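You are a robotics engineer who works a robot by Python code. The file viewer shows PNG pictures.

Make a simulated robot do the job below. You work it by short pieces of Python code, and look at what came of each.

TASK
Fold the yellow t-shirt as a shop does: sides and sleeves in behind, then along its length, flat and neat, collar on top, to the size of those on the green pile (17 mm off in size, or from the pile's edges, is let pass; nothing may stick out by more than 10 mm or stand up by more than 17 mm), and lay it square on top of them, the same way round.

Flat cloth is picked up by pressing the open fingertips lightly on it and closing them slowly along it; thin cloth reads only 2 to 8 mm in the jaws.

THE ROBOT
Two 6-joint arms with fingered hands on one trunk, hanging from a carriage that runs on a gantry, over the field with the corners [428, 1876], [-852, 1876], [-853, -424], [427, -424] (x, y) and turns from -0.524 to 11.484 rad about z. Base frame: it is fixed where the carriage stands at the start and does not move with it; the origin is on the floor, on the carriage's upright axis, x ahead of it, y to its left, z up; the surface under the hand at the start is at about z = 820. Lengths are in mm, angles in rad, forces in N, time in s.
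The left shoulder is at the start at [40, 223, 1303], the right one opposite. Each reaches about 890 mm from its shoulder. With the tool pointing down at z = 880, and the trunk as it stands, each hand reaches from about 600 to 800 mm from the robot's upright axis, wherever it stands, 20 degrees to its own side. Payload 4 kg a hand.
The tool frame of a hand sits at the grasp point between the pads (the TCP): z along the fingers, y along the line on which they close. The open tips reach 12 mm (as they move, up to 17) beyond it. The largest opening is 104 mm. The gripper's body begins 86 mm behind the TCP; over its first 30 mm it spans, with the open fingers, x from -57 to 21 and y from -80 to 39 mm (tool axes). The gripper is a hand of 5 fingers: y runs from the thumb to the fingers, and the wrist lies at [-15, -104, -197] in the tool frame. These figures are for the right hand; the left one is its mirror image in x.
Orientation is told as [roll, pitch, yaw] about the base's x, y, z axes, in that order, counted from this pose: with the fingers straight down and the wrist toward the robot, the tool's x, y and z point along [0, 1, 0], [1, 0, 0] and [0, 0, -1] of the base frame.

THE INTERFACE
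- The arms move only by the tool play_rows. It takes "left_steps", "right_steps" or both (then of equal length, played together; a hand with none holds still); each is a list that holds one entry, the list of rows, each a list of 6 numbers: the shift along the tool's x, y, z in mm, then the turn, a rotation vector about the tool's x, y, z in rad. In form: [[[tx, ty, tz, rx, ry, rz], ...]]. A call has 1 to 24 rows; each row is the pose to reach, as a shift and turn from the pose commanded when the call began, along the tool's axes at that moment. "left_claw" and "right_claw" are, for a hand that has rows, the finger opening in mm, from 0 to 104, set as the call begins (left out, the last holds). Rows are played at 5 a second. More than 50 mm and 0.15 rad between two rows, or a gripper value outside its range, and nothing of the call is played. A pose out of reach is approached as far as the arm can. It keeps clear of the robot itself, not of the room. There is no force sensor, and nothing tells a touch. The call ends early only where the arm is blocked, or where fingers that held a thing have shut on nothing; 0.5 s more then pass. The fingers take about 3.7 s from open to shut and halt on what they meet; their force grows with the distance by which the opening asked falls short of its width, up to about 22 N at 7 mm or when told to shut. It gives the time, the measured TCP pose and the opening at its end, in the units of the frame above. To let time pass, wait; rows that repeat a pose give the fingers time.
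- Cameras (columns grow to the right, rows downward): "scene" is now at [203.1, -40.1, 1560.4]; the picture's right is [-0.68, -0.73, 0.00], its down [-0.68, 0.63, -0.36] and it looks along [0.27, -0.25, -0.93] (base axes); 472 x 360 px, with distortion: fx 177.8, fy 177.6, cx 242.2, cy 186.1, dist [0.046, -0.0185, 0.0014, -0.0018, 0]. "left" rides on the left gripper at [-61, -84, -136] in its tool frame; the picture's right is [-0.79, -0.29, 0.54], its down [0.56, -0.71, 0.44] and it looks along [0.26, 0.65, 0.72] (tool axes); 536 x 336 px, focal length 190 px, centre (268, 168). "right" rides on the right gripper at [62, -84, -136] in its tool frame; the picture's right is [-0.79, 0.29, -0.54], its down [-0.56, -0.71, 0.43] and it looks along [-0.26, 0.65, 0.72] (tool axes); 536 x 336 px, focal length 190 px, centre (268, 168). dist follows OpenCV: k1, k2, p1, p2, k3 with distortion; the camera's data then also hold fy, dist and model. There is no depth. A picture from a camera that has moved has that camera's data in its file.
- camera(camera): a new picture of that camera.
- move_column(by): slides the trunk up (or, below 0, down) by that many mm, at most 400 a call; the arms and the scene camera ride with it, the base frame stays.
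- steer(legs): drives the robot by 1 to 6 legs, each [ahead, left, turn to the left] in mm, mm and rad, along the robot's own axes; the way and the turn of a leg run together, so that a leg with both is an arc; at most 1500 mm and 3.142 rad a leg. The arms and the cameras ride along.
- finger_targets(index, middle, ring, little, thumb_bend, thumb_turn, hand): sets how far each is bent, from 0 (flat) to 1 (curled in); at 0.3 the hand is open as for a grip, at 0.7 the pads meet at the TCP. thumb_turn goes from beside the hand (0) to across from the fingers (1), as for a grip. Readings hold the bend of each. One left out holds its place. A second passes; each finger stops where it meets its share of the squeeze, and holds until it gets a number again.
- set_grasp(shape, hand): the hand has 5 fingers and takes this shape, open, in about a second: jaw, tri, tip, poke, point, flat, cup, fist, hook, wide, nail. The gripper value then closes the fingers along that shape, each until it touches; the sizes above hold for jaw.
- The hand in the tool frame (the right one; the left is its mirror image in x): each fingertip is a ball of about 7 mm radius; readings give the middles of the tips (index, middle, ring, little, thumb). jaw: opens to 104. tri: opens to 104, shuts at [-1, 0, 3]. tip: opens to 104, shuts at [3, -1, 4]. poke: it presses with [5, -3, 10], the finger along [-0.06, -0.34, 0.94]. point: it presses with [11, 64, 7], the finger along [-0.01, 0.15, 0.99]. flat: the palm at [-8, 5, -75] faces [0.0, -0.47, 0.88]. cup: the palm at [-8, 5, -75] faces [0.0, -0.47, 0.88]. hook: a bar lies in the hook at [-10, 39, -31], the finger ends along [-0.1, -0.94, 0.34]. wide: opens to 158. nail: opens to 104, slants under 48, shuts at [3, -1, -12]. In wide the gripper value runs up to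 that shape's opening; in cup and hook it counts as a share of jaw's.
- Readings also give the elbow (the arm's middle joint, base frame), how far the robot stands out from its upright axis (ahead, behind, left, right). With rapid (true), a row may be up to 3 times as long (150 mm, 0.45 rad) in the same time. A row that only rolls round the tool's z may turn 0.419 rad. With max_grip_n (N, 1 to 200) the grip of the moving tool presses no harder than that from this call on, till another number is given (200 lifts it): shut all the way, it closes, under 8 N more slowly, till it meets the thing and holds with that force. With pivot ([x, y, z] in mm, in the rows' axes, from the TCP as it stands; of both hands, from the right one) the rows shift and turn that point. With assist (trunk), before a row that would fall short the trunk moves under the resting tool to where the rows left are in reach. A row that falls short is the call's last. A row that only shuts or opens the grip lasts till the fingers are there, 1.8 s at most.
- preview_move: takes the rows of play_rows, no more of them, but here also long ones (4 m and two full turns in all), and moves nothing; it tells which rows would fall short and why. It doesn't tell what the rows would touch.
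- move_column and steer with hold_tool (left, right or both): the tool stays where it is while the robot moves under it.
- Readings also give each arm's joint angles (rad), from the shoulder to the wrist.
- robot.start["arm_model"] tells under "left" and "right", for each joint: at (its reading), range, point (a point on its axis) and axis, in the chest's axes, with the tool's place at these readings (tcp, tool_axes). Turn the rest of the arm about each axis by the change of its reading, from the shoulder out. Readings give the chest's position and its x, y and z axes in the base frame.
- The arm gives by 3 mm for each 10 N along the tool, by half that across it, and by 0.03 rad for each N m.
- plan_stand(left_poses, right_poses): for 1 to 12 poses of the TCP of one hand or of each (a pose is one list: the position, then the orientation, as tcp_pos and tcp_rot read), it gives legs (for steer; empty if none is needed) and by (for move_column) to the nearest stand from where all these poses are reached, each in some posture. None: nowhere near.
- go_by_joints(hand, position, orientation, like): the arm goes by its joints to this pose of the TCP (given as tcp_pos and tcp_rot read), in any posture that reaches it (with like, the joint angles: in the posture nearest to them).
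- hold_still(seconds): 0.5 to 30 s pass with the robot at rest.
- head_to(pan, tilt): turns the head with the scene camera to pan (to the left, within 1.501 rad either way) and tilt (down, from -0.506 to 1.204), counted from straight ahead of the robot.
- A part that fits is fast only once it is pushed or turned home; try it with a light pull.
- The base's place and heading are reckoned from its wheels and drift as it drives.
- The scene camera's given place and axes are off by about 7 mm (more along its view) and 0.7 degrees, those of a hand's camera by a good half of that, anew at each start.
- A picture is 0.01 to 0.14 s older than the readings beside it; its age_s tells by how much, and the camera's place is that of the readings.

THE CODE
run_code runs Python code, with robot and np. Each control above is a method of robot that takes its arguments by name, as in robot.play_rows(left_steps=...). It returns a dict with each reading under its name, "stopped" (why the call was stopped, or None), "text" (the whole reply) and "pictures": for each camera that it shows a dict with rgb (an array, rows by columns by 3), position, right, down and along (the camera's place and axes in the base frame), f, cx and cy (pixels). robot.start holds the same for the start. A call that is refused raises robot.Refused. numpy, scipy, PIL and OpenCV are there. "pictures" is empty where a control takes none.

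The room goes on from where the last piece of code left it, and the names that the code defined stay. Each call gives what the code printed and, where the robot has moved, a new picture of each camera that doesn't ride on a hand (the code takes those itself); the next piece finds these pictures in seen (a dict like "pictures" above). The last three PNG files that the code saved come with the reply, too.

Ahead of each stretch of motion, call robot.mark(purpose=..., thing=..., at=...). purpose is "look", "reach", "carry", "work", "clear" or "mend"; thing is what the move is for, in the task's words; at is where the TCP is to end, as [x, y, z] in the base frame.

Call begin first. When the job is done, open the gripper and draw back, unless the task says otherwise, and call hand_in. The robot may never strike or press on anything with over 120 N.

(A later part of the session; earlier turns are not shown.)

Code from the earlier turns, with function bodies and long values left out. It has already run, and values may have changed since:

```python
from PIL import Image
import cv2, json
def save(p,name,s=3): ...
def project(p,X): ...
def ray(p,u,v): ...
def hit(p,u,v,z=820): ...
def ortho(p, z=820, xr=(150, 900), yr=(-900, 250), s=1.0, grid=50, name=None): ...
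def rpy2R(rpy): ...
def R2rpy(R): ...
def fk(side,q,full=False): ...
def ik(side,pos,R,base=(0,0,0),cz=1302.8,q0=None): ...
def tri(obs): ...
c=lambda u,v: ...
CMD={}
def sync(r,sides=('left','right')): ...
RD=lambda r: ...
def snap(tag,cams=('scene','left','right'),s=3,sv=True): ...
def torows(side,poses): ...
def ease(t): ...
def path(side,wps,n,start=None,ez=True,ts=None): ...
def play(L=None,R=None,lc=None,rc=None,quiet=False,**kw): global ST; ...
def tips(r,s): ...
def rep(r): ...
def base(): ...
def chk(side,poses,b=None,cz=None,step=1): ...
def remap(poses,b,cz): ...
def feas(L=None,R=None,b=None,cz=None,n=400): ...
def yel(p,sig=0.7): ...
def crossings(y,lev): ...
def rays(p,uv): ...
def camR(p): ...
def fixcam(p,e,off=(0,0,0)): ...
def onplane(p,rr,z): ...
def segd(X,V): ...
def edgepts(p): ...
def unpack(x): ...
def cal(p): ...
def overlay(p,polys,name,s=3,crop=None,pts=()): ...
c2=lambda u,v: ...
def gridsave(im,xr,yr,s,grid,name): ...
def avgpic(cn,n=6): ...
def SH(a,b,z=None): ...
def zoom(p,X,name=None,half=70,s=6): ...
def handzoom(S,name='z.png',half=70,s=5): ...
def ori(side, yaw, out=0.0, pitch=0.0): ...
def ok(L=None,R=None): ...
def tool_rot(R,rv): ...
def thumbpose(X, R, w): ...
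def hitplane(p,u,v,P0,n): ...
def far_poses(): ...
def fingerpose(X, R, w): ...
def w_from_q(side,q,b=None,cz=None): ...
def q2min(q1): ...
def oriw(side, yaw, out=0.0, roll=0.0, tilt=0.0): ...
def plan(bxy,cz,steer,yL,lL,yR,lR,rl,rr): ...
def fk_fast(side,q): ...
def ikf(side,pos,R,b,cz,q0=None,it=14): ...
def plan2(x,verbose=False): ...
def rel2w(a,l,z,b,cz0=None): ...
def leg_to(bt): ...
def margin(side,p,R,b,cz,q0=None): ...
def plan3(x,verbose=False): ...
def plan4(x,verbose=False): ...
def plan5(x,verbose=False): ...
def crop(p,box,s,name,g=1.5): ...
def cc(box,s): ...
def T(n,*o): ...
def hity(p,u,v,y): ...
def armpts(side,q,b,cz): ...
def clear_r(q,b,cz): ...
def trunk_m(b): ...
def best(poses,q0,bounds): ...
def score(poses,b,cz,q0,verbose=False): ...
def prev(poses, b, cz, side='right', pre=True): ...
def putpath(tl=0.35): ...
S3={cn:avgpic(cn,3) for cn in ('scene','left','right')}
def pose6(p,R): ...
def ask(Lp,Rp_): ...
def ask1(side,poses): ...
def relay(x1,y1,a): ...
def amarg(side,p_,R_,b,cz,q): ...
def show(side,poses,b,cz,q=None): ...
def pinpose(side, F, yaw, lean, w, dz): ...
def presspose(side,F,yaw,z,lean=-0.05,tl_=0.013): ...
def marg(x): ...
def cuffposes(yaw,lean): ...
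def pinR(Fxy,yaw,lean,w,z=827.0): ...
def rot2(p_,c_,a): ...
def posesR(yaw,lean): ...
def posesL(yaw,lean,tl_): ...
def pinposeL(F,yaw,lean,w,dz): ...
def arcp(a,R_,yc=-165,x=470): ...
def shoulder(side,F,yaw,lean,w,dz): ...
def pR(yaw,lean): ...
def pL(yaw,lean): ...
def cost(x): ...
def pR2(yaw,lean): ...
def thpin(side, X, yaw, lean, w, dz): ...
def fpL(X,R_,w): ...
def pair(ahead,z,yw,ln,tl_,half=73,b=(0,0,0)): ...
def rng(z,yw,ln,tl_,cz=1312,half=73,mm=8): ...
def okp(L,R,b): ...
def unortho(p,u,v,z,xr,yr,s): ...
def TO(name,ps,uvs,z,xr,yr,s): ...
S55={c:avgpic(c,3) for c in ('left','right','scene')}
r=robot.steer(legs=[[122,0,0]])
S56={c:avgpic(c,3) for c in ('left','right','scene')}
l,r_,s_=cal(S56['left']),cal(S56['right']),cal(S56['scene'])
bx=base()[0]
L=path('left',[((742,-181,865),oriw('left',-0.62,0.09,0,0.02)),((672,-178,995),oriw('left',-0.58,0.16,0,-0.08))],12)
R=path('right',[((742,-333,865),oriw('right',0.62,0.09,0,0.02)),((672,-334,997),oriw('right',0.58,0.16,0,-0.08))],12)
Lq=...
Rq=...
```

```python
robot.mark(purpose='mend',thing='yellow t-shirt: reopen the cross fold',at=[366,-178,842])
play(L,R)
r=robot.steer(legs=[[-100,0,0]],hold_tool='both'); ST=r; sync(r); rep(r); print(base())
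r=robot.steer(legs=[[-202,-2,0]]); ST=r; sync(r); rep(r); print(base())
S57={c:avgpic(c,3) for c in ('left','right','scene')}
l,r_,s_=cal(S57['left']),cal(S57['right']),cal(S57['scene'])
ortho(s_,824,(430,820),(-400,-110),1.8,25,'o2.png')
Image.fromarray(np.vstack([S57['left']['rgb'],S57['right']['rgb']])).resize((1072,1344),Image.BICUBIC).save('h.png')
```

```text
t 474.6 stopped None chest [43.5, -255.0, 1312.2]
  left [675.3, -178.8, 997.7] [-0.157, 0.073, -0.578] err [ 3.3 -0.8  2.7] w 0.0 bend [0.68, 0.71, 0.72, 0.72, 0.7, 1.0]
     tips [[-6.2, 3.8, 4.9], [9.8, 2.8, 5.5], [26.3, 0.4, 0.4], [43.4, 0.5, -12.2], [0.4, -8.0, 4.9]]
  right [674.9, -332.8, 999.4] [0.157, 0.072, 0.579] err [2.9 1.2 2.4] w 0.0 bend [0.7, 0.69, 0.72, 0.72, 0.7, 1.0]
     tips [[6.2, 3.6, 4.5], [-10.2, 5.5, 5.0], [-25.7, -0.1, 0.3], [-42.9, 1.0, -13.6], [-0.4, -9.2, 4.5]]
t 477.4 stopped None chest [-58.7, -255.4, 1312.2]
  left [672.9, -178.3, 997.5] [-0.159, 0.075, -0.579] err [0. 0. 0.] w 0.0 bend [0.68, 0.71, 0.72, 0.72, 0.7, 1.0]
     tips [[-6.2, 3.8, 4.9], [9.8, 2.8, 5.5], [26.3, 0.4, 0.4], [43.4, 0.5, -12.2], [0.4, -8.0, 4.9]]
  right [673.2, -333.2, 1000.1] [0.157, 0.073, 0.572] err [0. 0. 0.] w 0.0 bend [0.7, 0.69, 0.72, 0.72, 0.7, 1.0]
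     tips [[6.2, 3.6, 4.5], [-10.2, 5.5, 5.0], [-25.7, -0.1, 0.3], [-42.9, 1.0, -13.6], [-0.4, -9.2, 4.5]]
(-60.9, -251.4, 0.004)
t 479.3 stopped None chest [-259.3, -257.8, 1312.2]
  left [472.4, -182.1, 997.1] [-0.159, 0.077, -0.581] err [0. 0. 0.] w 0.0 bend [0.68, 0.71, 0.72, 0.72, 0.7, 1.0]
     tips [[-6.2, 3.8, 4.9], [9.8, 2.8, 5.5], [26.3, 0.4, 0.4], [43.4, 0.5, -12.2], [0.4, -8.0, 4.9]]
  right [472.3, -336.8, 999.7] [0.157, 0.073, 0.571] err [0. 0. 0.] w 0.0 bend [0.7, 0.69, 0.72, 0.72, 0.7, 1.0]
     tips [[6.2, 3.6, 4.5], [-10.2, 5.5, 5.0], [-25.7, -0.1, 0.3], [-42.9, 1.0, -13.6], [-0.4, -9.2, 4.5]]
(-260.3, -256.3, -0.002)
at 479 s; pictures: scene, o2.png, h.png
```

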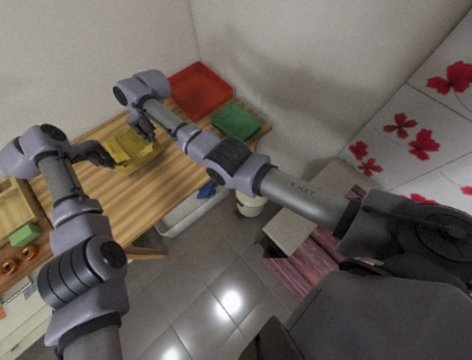

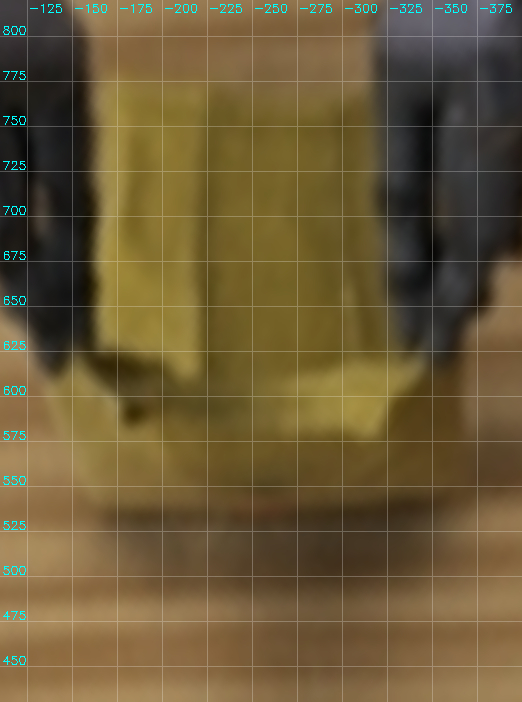

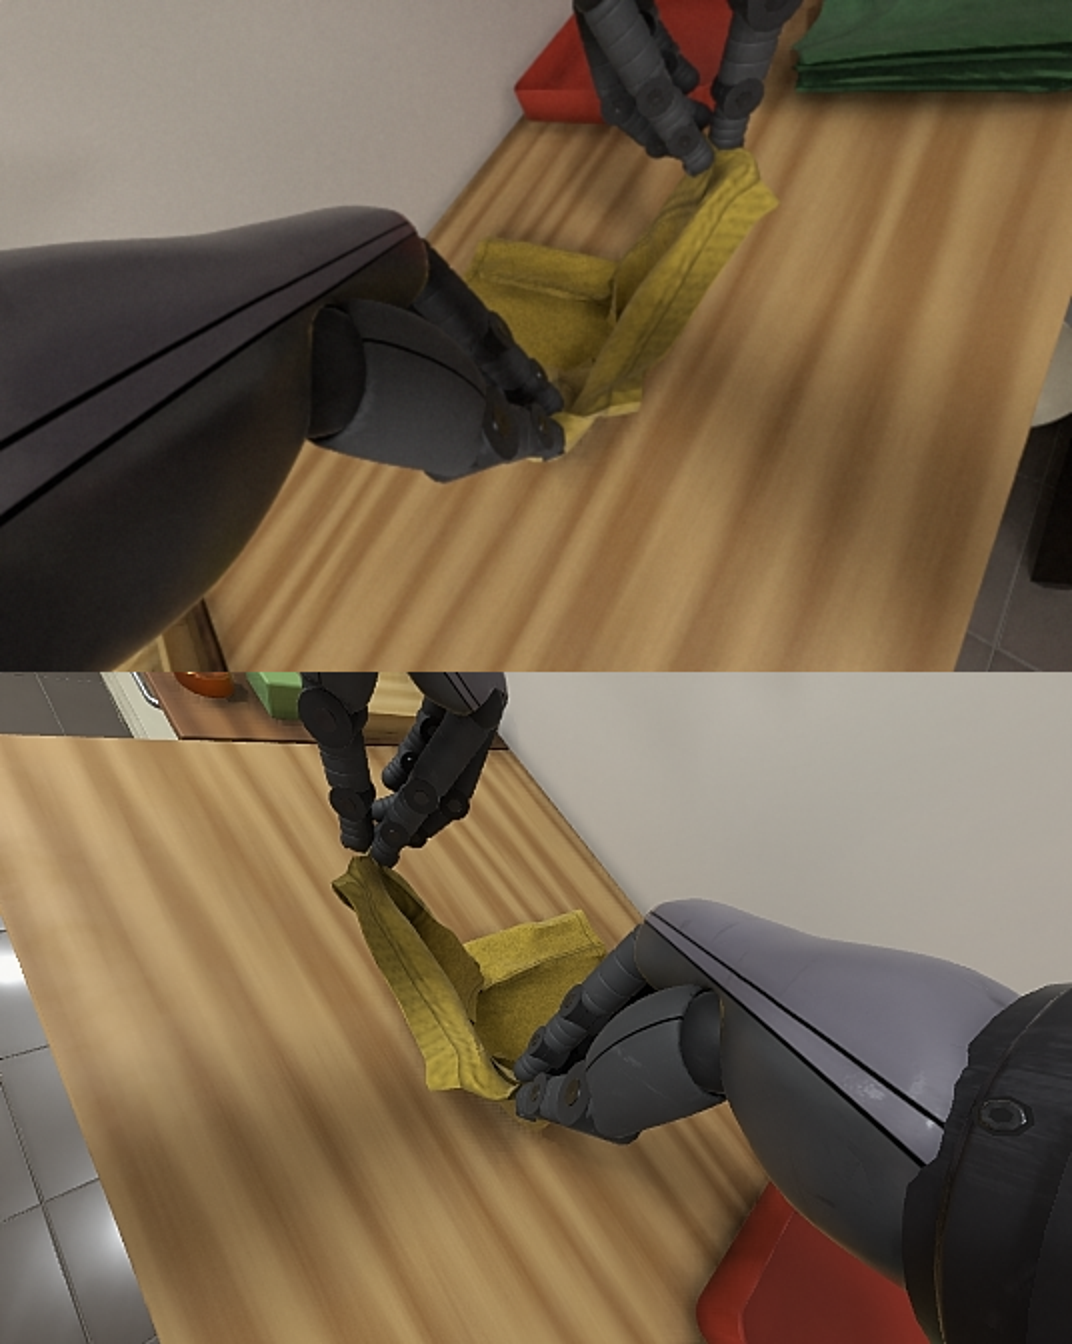

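```python
L=path('left',[((418,-179,928),oriw('left',-0.6,0.14,0,-0.02)),((368,-178,843),oriw('left',-0.62,0.1,0,0.14))],13)
R=path('right',[((414,-335,930),oriw('right',0.6,0.14,0,-0.02)),((360,-334,843),oriw('right',0.62,0.1,0,0.14))],13)
ok(L,R); play(L,R)
S58={c:avgpic(c,3) for c in ('left','right','scene')}
l,r_,s_=cal(S58['left']),cal(S58['right']),cal(S58['scene'])
ortho(s_,824,(300,820),(-400,-110),1.8,25,'o2.png')
Image.fromarray(np.vstack([S58['left']['rgb'],S58['right']['rgb']])).resize((1072,1344),Image.BICUBIC).save('h.png')
```

```text
t 482.5 stopped None chest [-259.5, -257.7, 1312.3]
  left [367.8, -177.8, 843.0] [-0.101, -0.141, -0.621] err [-0.2  0.2 -0. ] w 0.0 bend [0.68, 0.71, 0.72, 0.72, 0.7, 1.0]
     tips [[-6.2, 3.8, 4.9], [9.8, 2.8, 5.5], [26.3, 0.4, 0.4], [43.4, 0.5, -12.2], [0.4, -8.0, 4.9]]
  right [359.4, -333.8, 842.7] [0.103, -0.136, 0.616] err [-0.6  0.2 -0.3] w 0.0 bend [0.7, 0.69, 0.72, 0.72, 0.7, 1.0]
     tips [[6.2, 3.6, 4.5], [-10.2, 5.5, 5.0], [-25.7, -0.1, 0.3], [-42.9, 1.0, -13.6], [-0.4, -9.2, 4.5]]
at 483 s; pictures: scene, o2.png, h.png
```

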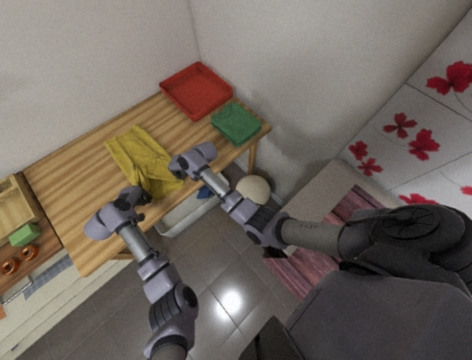

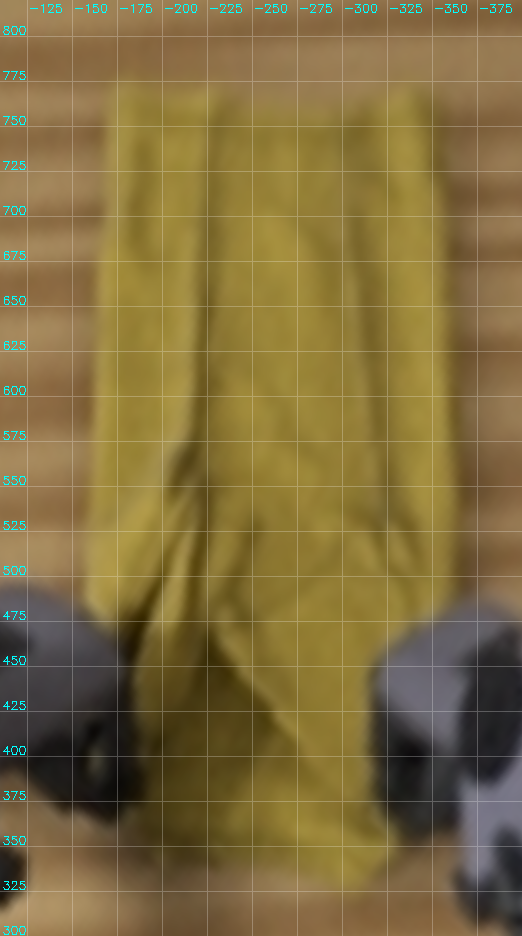

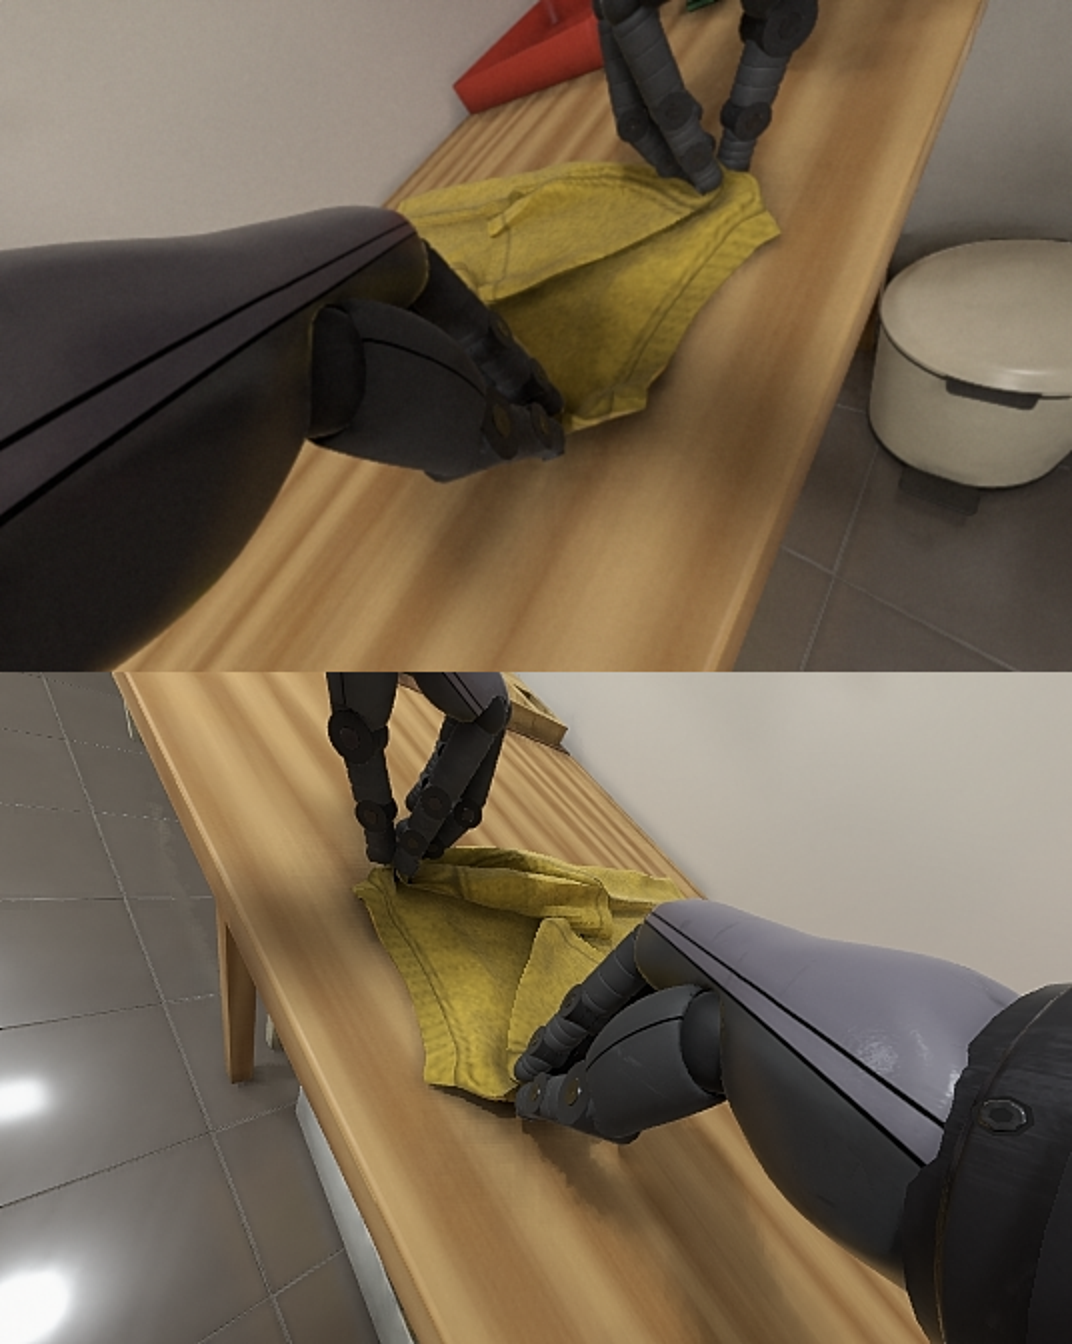

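```python
robot.mark(purpose='clear',thing='yellow t-shirt shoulders',at=[400,-168,930])
pl,Rl=CMD['left']; pr,Rr=CMD['right']
L=[(pl+[-2*k,1.5*k,0.3*k],Rl) for k in range(1,6)]; R=[(pr+[-2*k,-1.5*k,0.3*k],Rr) for k in range(1,6)]
L+=path('left',[(L[-1][0]+[2,0,35],Rl),((420,-160,935),oriw('left',-0.62,0.08,0,0.1))],10,start=L[-1])
R+=path('right',[(R[-1][0]+[2,0,35],Rr),((420,-355,935),oriw('right',0.62,0.08,0,0.1))],10,start=R[-1])
ok(L,R); play(L,R,lc=30,rc=30)
S59={c:avgpic(c,4) for c in ('left','right','scene')}
l,r_,s_=cal(S59['left']),cal(S59['right']),cal(S59['scene'])
a=[ortho(p,826,(310,800),(-400,-110),1.8,25,f'o{i}.png') for i,p in enumerate((l,r_,s_))]
Image.fromarray(np.hstack([np.array(Image.open(f'o{i}.png')) for i in range(3)])).save('o.png')
Image.fromarray(np.vstack([S59['left']['rgb'],S59['right']['rgb']])).resize((1072,1344),Image.BICUBIC).save('h.png')
```

```text
t 486.0 stopped None chest [-259.7, -257.8, 1312.2]
  left [419.3, -159.7, 935.2] [-0.084, -0.103, -0.623] err [-0.7  0.3  0.2] w 32.4 bend [0.59, 0.59, 0.59, 0.58, 0.57, 1.0]
     tips [[-7.6, 22.3, 3.9], [9.8, 22.0, 3.3], [28.5, 21.9, 1.1], [48.3, 22.6, -12.4], [0.0, -23.0, 2.2]]
  right [419.4, -355.3, 935.3] [0.086, -0.103, 0.62] err [-0.6 -0.3  0.3] w 29.6 bend [0.58, 0.58, 0.59, 0.58, 0.59, 1.0]
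     tips [[7.2, 22.5, 3.6], [-9.9, 22.0, 4.3], [-27.6, 21.0, 0.6], [-48.3, 22.8, -11.7], [-0.3, -22.9, 3.3]]
at 486 s; pictures: scene, o2.png, o.png, h.png
```

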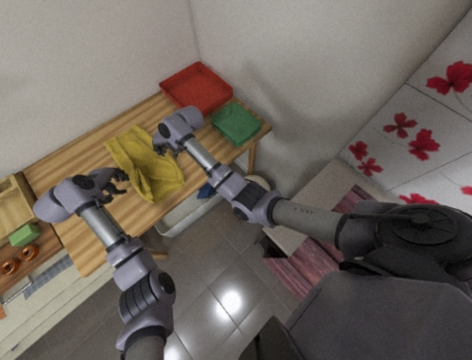

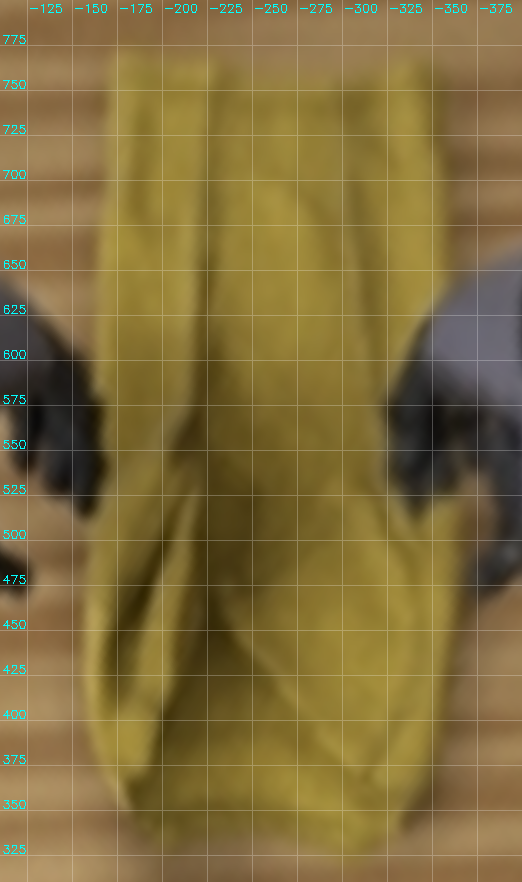

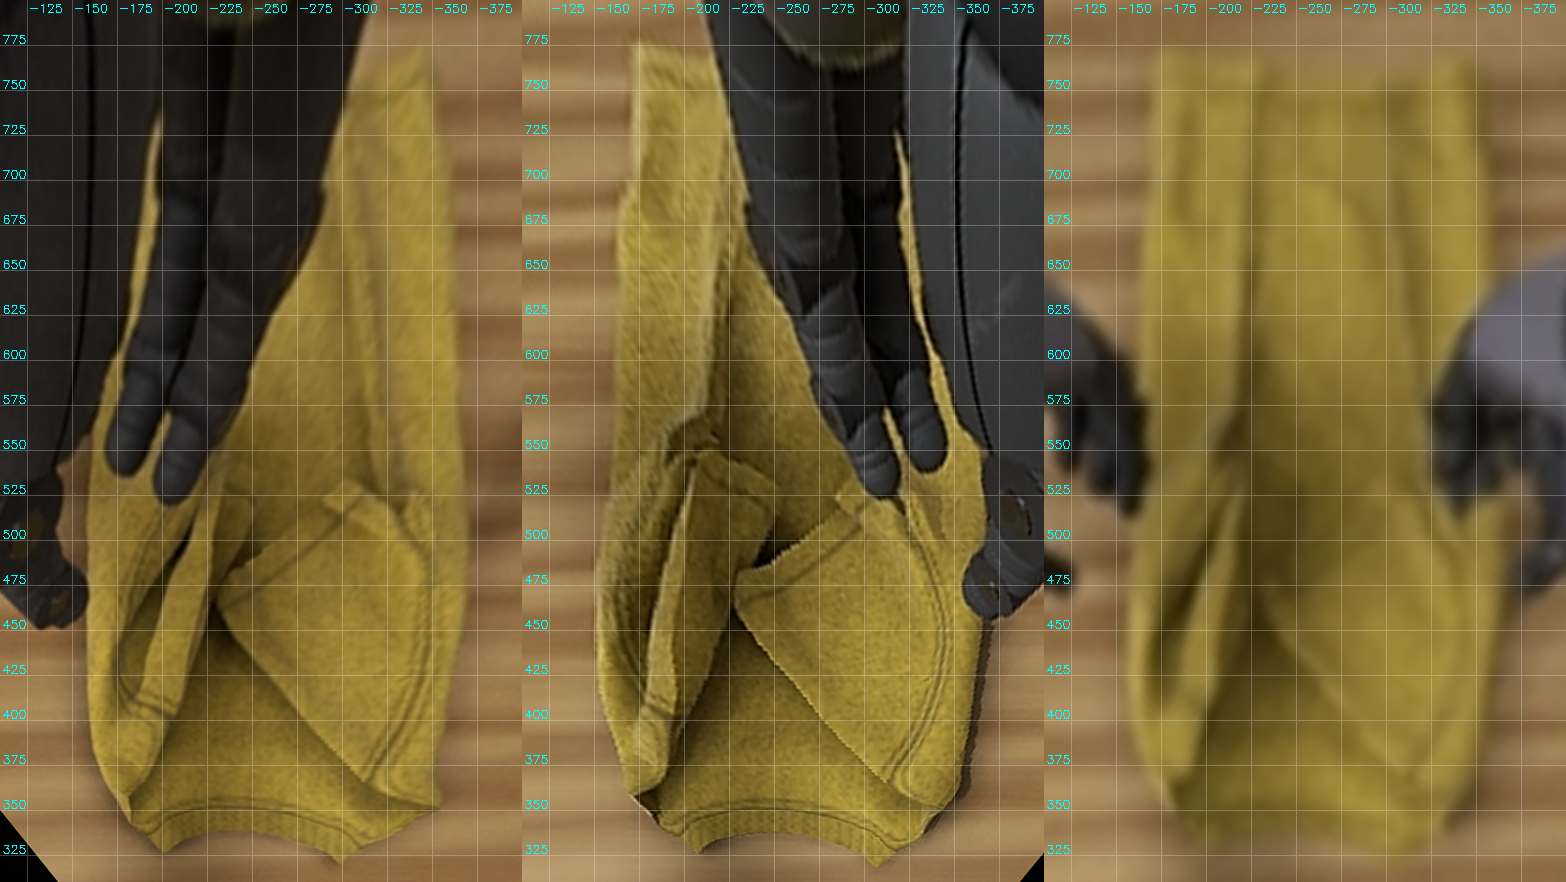

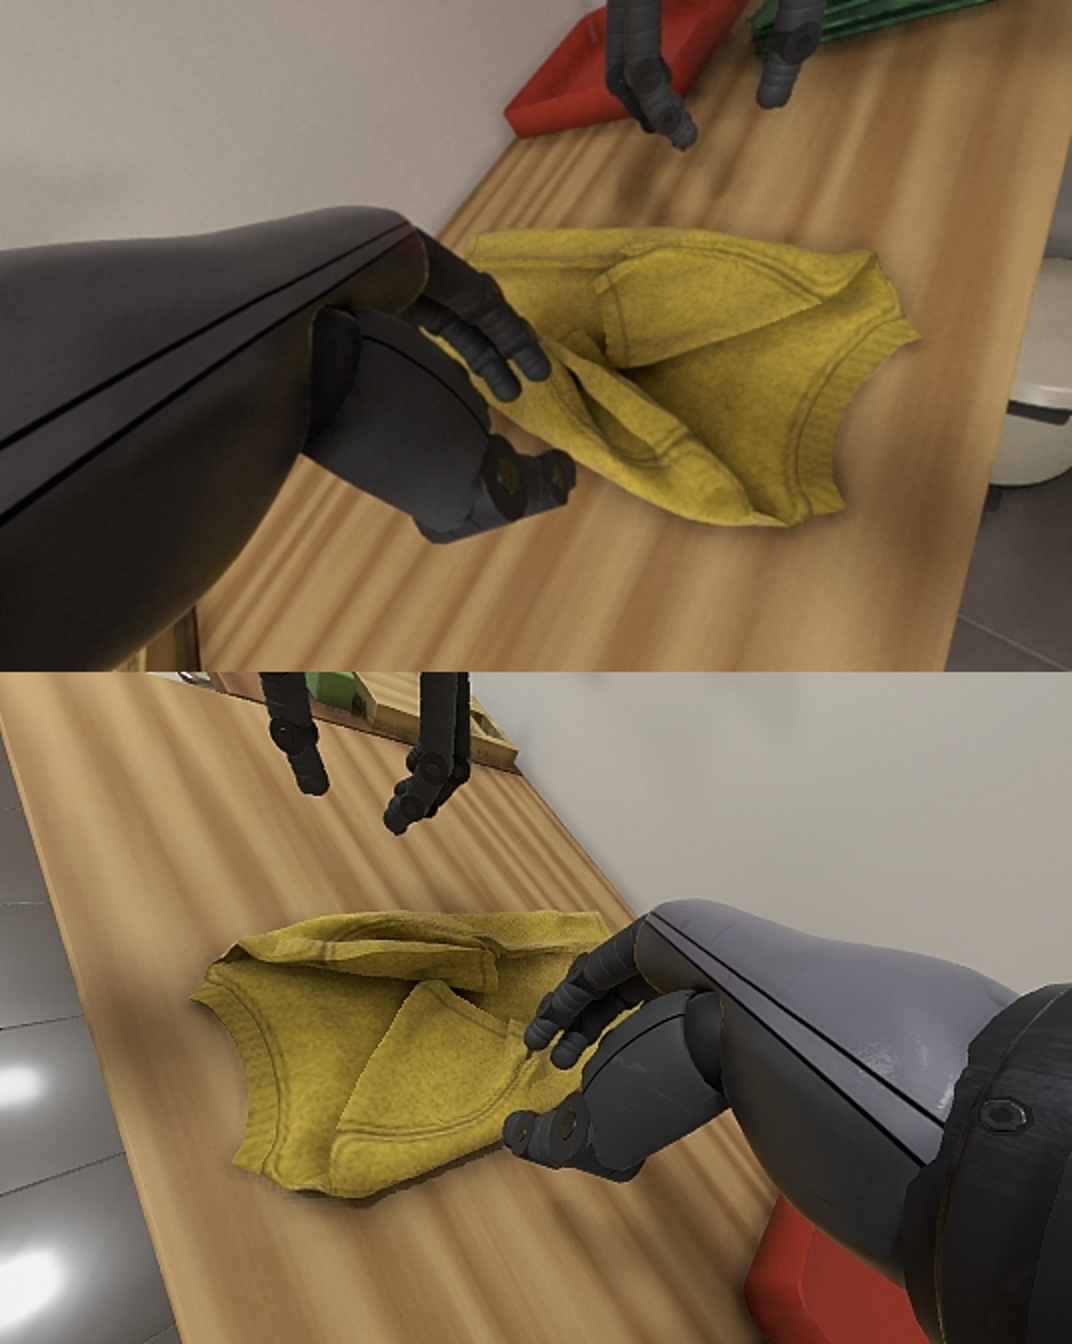

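```python
def cropg(p,box,s,name,g=1.5,step=10):
    im=Image.fromarray(np.clip(p['rgb'].astype(float)*g,0,255).astype(np.uint8)).crop(box); im=np.array(im.resize((im.width*s,im.height*s),Image.LANCZOS))
    for u in range(int(np.ceil(box[0]/step))*step,box[2],step):
        c=int((u-box[0]+0.5)*s); cv2.line(im,(c,0),(c,6),(0,255,255),1)
        if u%20==0: cv2.putText(im,str(u),(c-12,18),0,0.4,(0,255,255),1)
    for v in range(int(np.ceil(box[1]/step))*step,box[3],step):
        c=int((v-box[1]+0.5)*s); cv2.line(im,(0,c),(6,c),(0,255,255),1)
        if v%20==0: cv2.putText(im,str(v),(8,c+4),0,0.4,(0,255,255),1)
    Image.fromarray(im).save(name)
cropg(S59['left'],(225,105,470,275),5,'a.png',1.5)
cropg(S59['right'],(85,105,310,275),5,'b.png',1.5)
print(l['position'],r_['position'])
```

```text
[ 319.68522841 -144.03573226 1054.56215935] [ 305.82726401 -372.51698826 1066.95662945]
at 486 s; pictures: a.png, b.png
```

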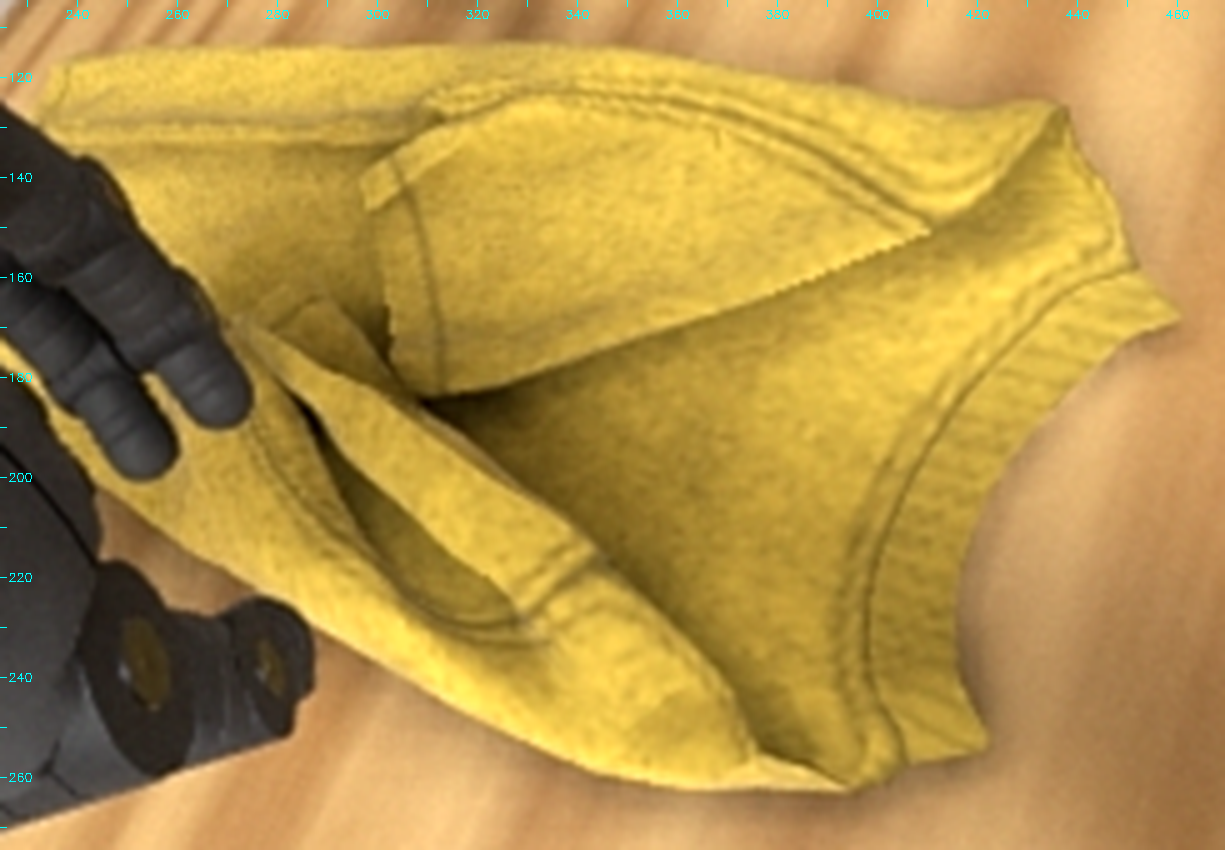

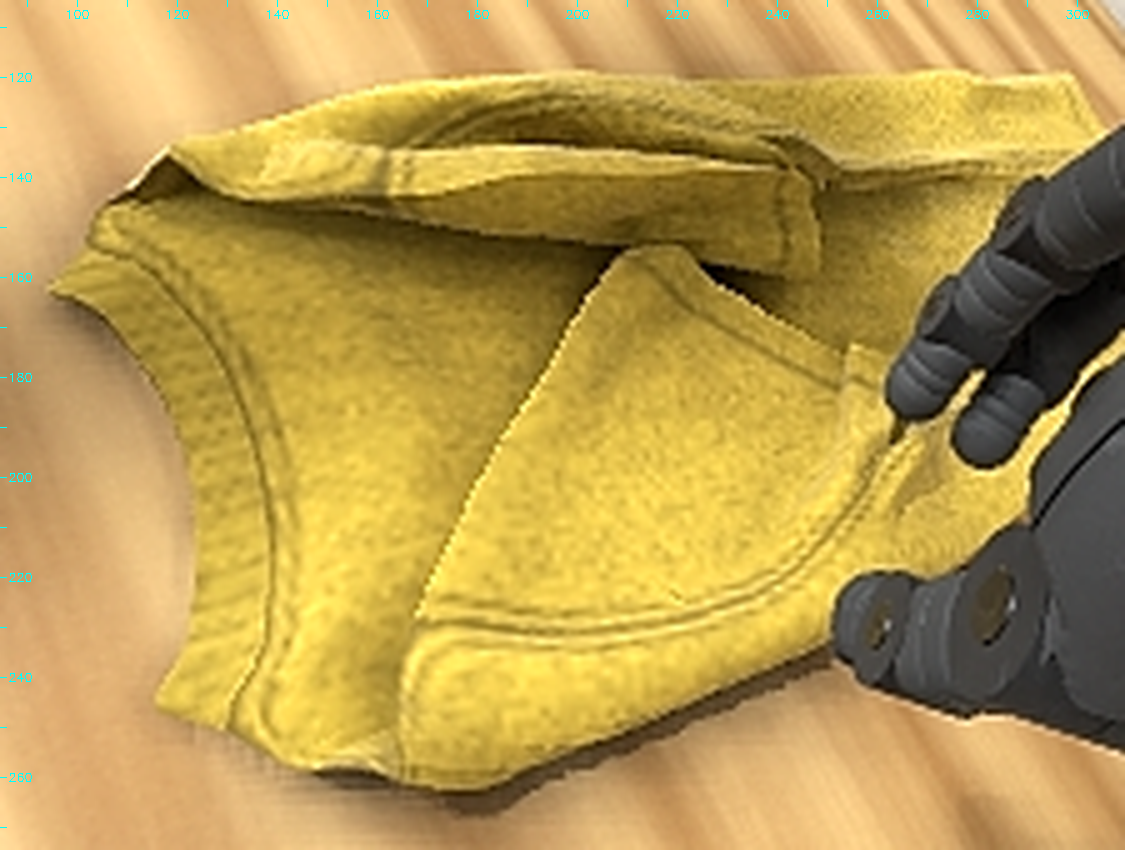

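```python
T('R cuff top',(l,303.5,178),(r_,221,154))
T('R cuff stitch top',(l,313,183),(r_,211,154))
T('R cuff low',(l,298,147),(r_,254,173))
T('R armpit',(l,311,129),(r_,264,192))
T('R seam end',(l,411,151),(r_,168,228))
T('R corner',(l,437,126),(r_,160,259))
T('L cuff top',(l,283,161),(r_,248,159))
T('L cuff stitch top',(l,290,165),(r_,241,159))
T('L cuff ridge',(l,270,168),(r_,245,139))
T('L seam on ridge',(l,340,213),(r_,162,143))
T('L seam ridge out',(l,327,224),(r_,161,134))
T('L corner',(l,375,256),(r_,119,134))
T('collar L',(l,422,253),(r_,94,162))
T('collar R',(l,460,168),(r_,115.5,245))
```

```text
R cuff top [ 477.7 -234.3  830.6] [[-0.7, -0.4], [-0.7, 0.4]]
R cuff stitch top [ 459.7 -231.2  831.6] [[-1.2, -0.7], [-1.1, 0.5]]
R cuff low [ 517.6 -284.7  831.3] [[-0.0, -0.0], [-0.0, 0.0]]
R armpit [ 511.  -323.   834.6] [[0.1, 0.1], [0.1, -0.1]]
R seam end [ 365.6 -312.   825.8] [[-0.1, -0.0], [-0.1, 0.1]]
R corner [ 347.  -340.9  839.2] [[2.3, 0.4], [2.3, -1.2]]
L cuff top [ 530.2 -253.1  827.3] [[1.1, 0.7], [1.0, -0.6]]
L cuff stitch top [ 514.2 -249.9  827. ] [[0.3, 0.2], [0.3, -0.2]]
L cuff ridge [ 527.3 -225.   849.5] [[0.3, 0.2], [0.2, -0.1]]
L seam on ridge [ 400.3 -202.8  839.8] [[1.8, 1.0], [1.6, -0.5]]
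L seam ridge out [ 407.1 -185.2  837.9] [[2.9, 1.6], [2.5, -0.8]]
L corner [ 357.1 -178.   835.8] [[-0.2, -0.1], [-0.2, 0.1]]
collar L [ 326.5 -202.8  820. ] [[0.2, 0.1], [0.2, 0.0]]
collar R [ 319.6 -304.5  817.8] [[1.0, 0.2], [0.9, -0.3]]
at 486 s; pictures: none, as the robot has not moved
```

```python
l6,r6=cal(S56['left']),cal(S56['right'])
T('carrot TL',(l6,441,178),(r6,102,130))
T('carrot TR',(l6,451,131),(r6,122,177))
T('leaf base',(l6,446,154),(r6,111,155))
T('leaf L',(l6,386,167),(r6,144,121))
T('leaf R',(l6,409,113),(r6,168,164))
for i in range(1,8): print(i,list(globals()[f'S{i}'].keys()))
ims=[]
for i in (3,4,6):
    S=globals()[f'S{i}']
    ims.append(np.hstack([S[c]['rgb'] if c in S else np.zeros((336,536,3),np.uint8) for c in ('left','right')]))
Image.fromarray(np.vstack(ims)).resize((1608,1512),Image.BICUBIC).save('h.png')
ortho(cal(S3['scene']),832,(450,750),(-460,-160),2.2,25,'a.png')
```

```text
carrot TL [ 654.  -238.   845.5] [[-0.8, -0.3], [-0.7, 0.1]]
carrot TR [ 655.9 -272.4  840.9] [[1.8, 0.3], [1.6, -0.3]]
leaf base [ 654.6 -255.5  841.7] [[1.3, 0.3], [1.1, -0.1]]
leaf L [ 678.7 -235.9  848.6] [[-0.8, -0.3], [-0.7, 0.2]]
leaf R [ 679.3 -275.9  850.8] [[-1.6, -0.4], [-1.4, 0.4]]
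1 ['scene', 'left', 'right']
2 ['scene', 'left', 'right']
3 ['scene', 'left', 'right']
4 ['scene', 'left', 'right']
5 ['scene', 'left', 'right']
6 ['scene', 'left', 'right']
7 ['scene', 'left', 'right']
at 486 s; pictures: h.png, a.png
```

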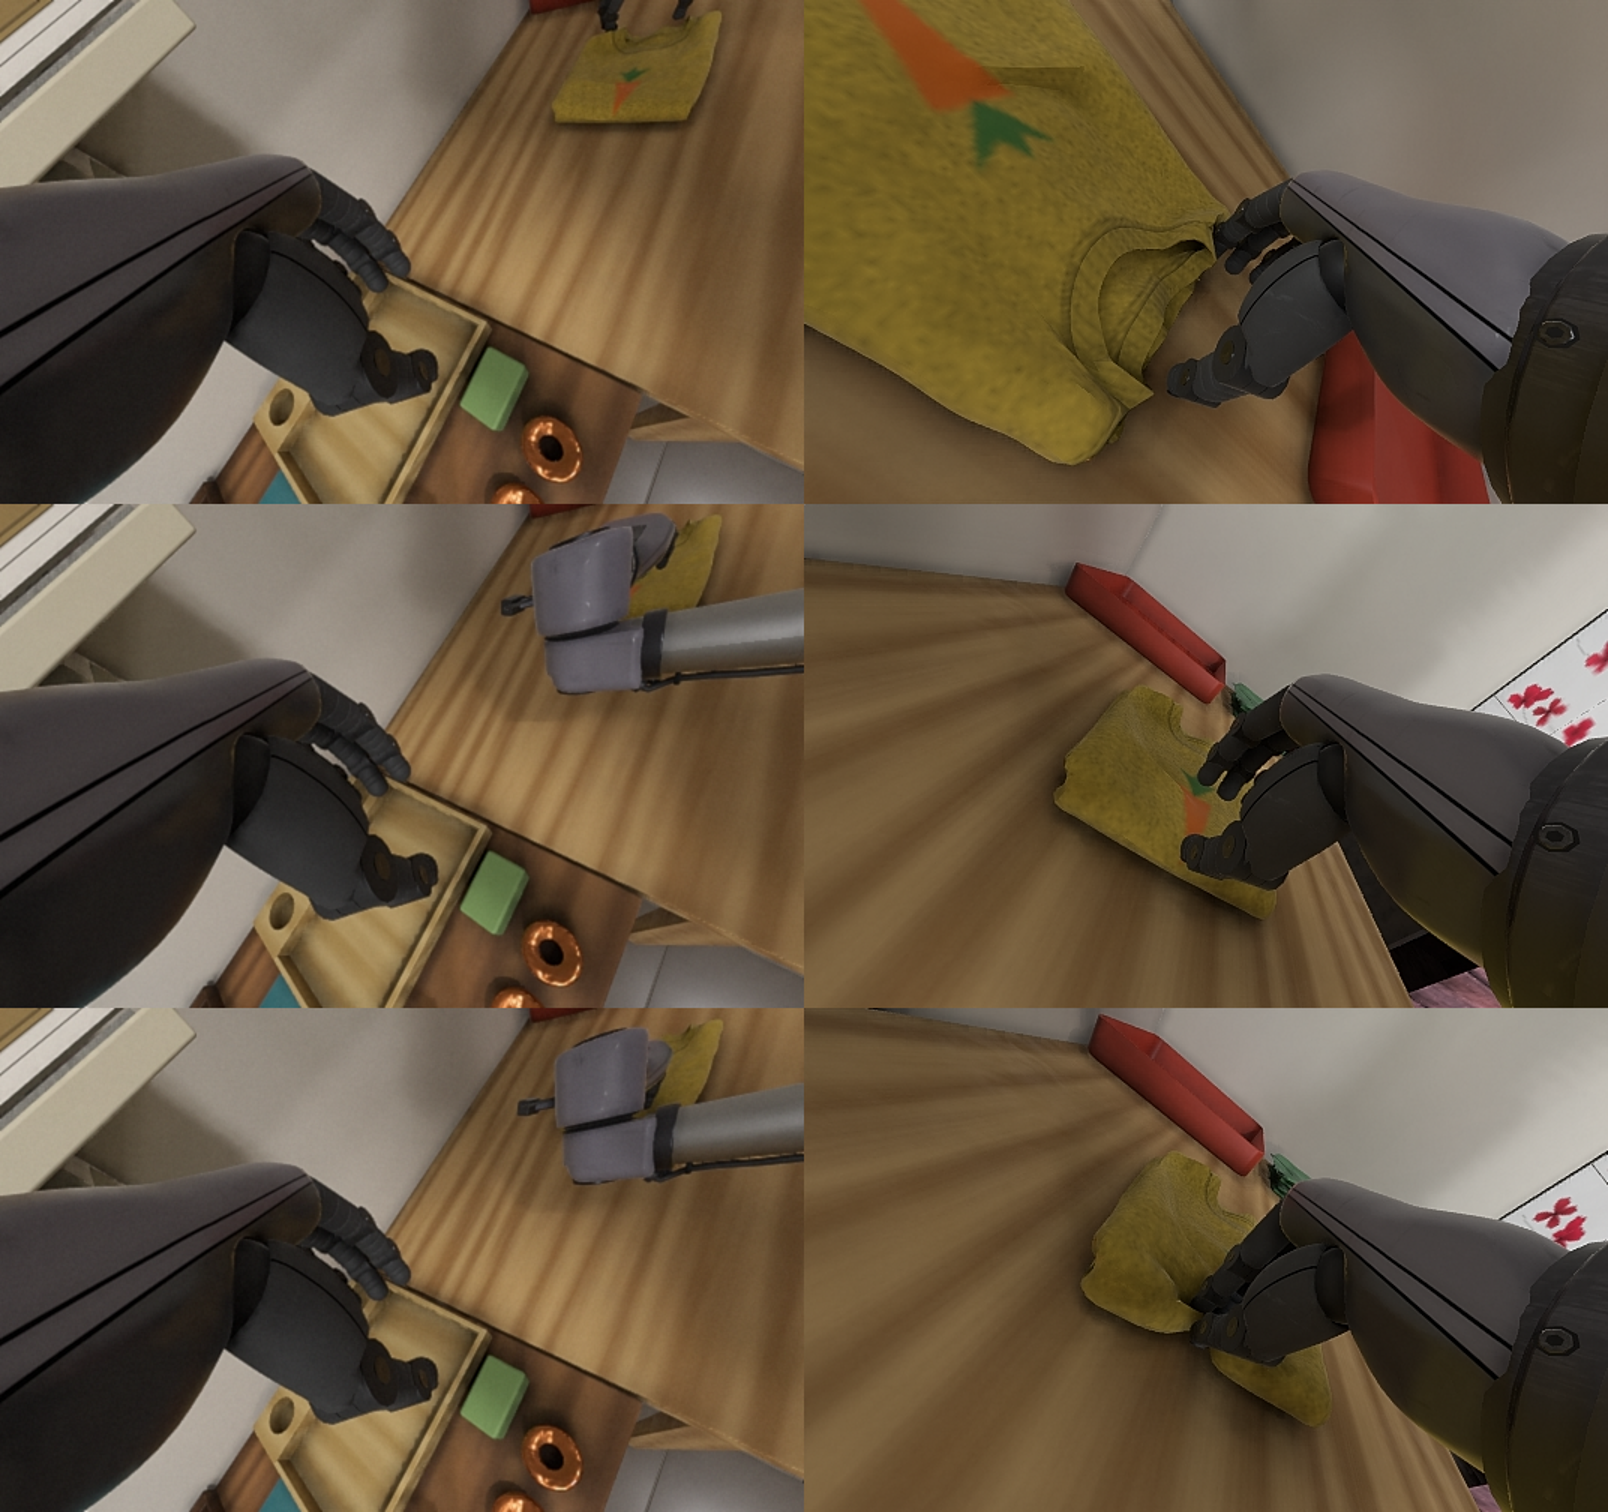

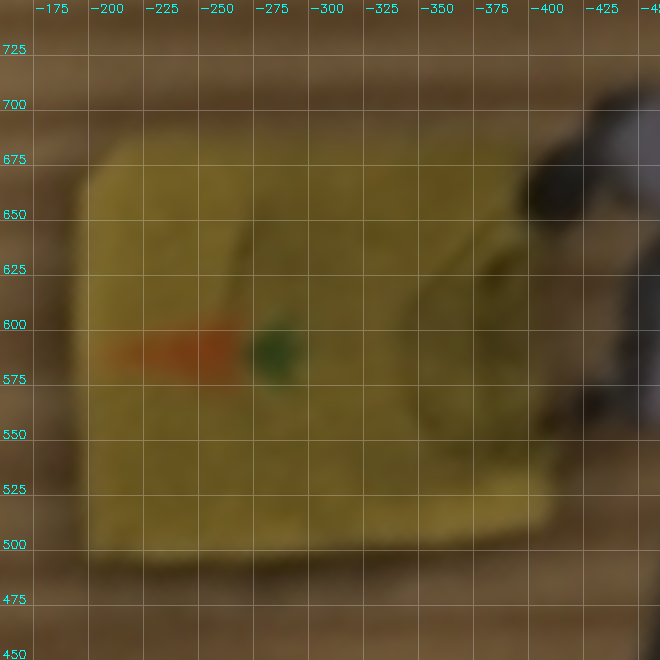

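```python
B1=(-125,-230,0); B2=(-175,-160,0); B3=(-160,-335,0)
XL=np.array([510,-204,835.0])
pl=thpin('left',XL,-1.27,0.0,32,0); CLs=[thpin('left',XL,-1.27,0.0,max(32-5.3*k,2),0) for k in range(1,9)]
print(np.round(pl[0]),np.round(CLs[-1][0]))
rp=(np.array([500,-375,915.]),oriw('right',0.8,0.05,0,0))
def okp(L,R,b):
    t=feas(L,R,b=b,n=260)
    return 'OK' if 'every row is in reach' in t else t
print('pre',okp([(pl[0]+[0,0,50],pl[1])],[rp],B1))
print('pinch',okp([pl,CLs[-1]],[rp,rp],B1))
hold=(np.array([505,-172,932.]),oriw('left',-1.27,0.0,0,0.1))
print('hold',okp([hold],[rp],B1))
hold2=(hold[0]+[-50,70,0],hold[1])
XR=np.array([472,-268,831.5])
pr=thpin('right',XR,0.75,0.0,32,0)
print('R pinch',okp([hold2],[pr],B2))
for q in [((440,-279,960),0.9,-0.1),((432,-225,915),0.9,-0.2),((432,-195,845),0.9,-0.3)]:
    print(q,okp([hold2],[(np.array(q[0],float),oriw('right',q[1],0.05,0,q[2]))],B2))
show('left',[pl,hold],B1,1312,ST['left_joint angles'])
```

```text
[ 517. -226.  838.] [ 512. -212.  838.]
pre OK
pinch OK
hold OK
R pinch OK
((440, -279, 960), 0.9, -0.1) OK
((432, -225, 915), 0.9, -0.2) OK
((432, -195, 845), 0.9, -0.3) OK
l [ 517. -226.  838.] [ 0.91 -0.26  0.    0.53  0.46 -1.17 -1.21] m 12 lim 1 elb [ 196.  -96. 1132.] wr [ 499. -118. 1033.]
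l [ 505. -172.  932.] [ 0.74 -0.18  0.    1.16  0.54 -1.57 -1.07] m 61 lim 0 elb [ 166.  -69. 1083.] wr [ 483.  -49. 1118.]
at 486 s; pictures: scene
```

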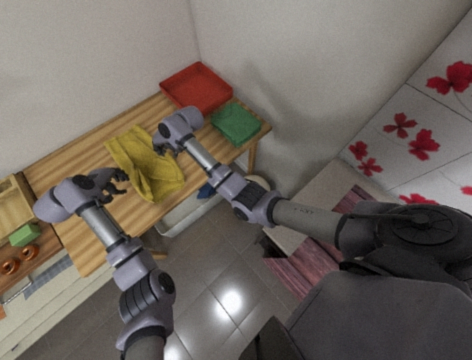

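```python
robot.mark(purpose='mend',thing='left sleeve of the yellow t-shirt',at=[517,-226,880])
r=robot.steer(legs=[leg_to(B1)]); ST=r; sync(r); print(base())
L=path('left',[(pl[0]+[0,0,45],pl[1])],11)
R=path('right',[((495,-372,905),oriw('right',0.8,0.05,0,0))],11)
ok(L,R); play(L,R,lc=32,rc=32)
S60={c:avgpic(c,4) for c in ('left','right','scene')}
l,r_,s_=cal(S60['left']),cal(S60['right']),cal(S60['scene'])
Image.fromarray(np.vstack([S60['left']['rgb'],S60['right']['rgb']])).resize((1072,1344),Image.BICUBIC).save('h.png')
a=[ortho(p,840,(380,620),(-360,-130),2.5,25,f'o{i}.png') for i,p in enumerate((l,r_))]
Image.fromarray(np.hstack([np.array(Image.open(f'o{i}.png')) for i in range(2)])).save('o.png')
```

```text
(-125.8, -228.6, 0.007)
t 490.1 stopped None chest [-123.3, -231.6, 1312.2]
  left [516.7, -226.6, 883.2] [0.0, -0.019, -1.271] err [-0.2 -0.2 -0.2] w 33.1 bend [0.58, 0.58, 0.57, 0.58, 0.57, 1.0]
     tips [[-8.3, 23.2, 3.8], [8.9, 23.0, 4.4], [29.1, 23.4, 0.7], [47.8, 23.9, -12.4], [0.0, -23.0, 2.2]]
  right [495.1, -372.5, 904.5] [0.054, 0.0, 0.799] err [ 0.1 -0.5 -0.5] w 31.2 bend [0.58, 0.58, 0.58, 0.58, 0.58, 1.0]
     tips [[8.1, 22.2, 4.3], [-9.7, 22.7, 3.8], [-28.1, 23.1, -0.1], [-47.8, 25.1, -11.8], [0.1, -24.5, 3.3]]
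at 490 s; pictures: scene, o0.png, o1.png, o.png
```

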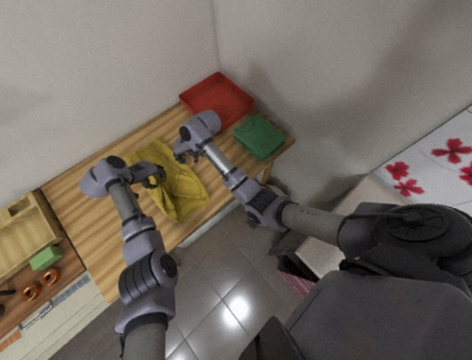

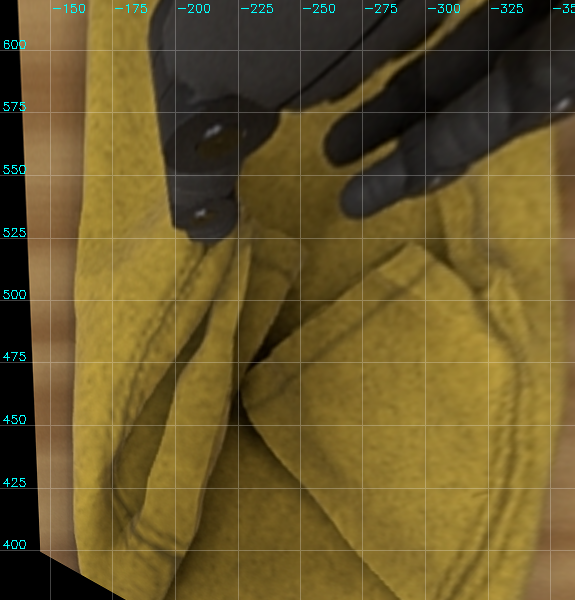

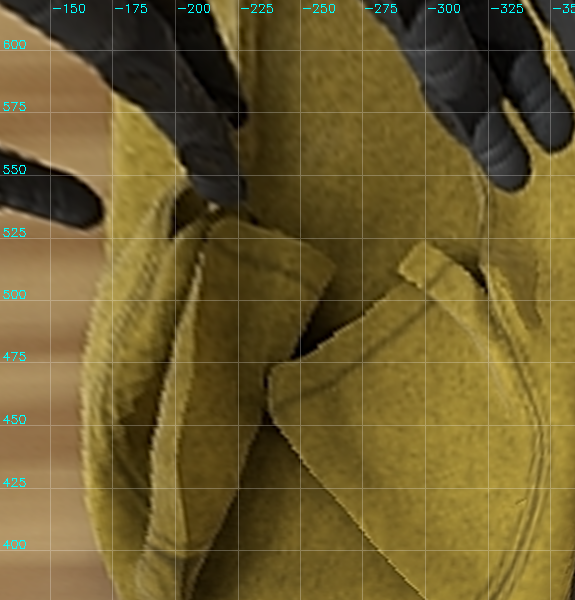

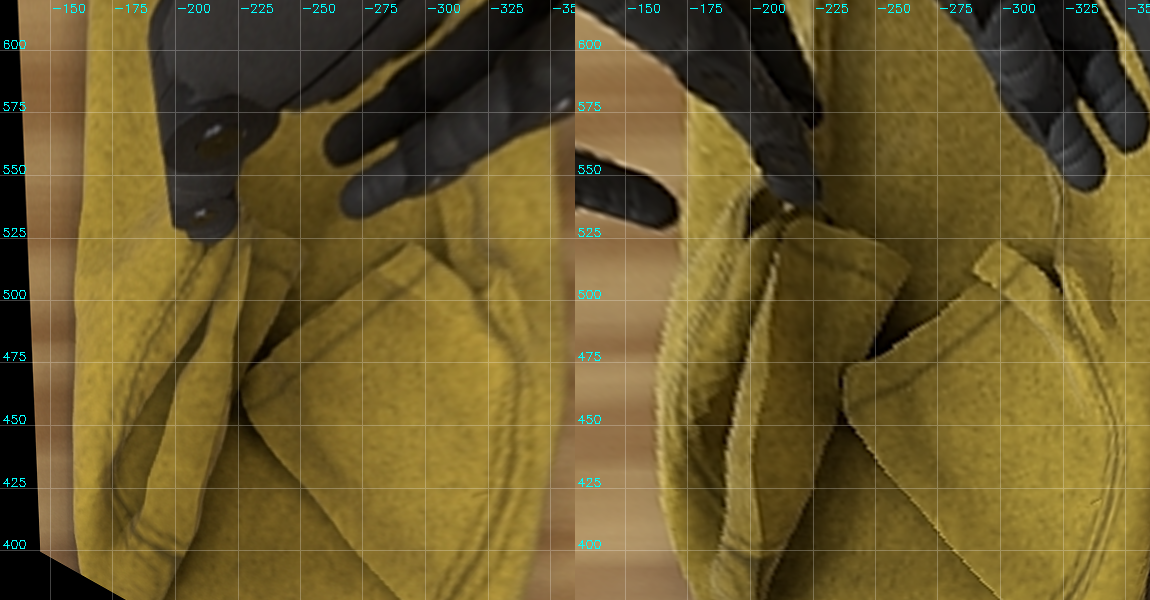

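```python
cropg(S60['left'],(240,130,420,300),6,'a.png',1.5)
cropg(S60['right'],(120,50,280,190),7,'b.png',1.5)
print(l['position'],r_['position'])
```

```text
[ 439.22644409 -166.89946595 1005.43140363] [ 392.88597237 -396.8046984  1044.14021126]
at 490 s; pictures: a.png, b.png
```

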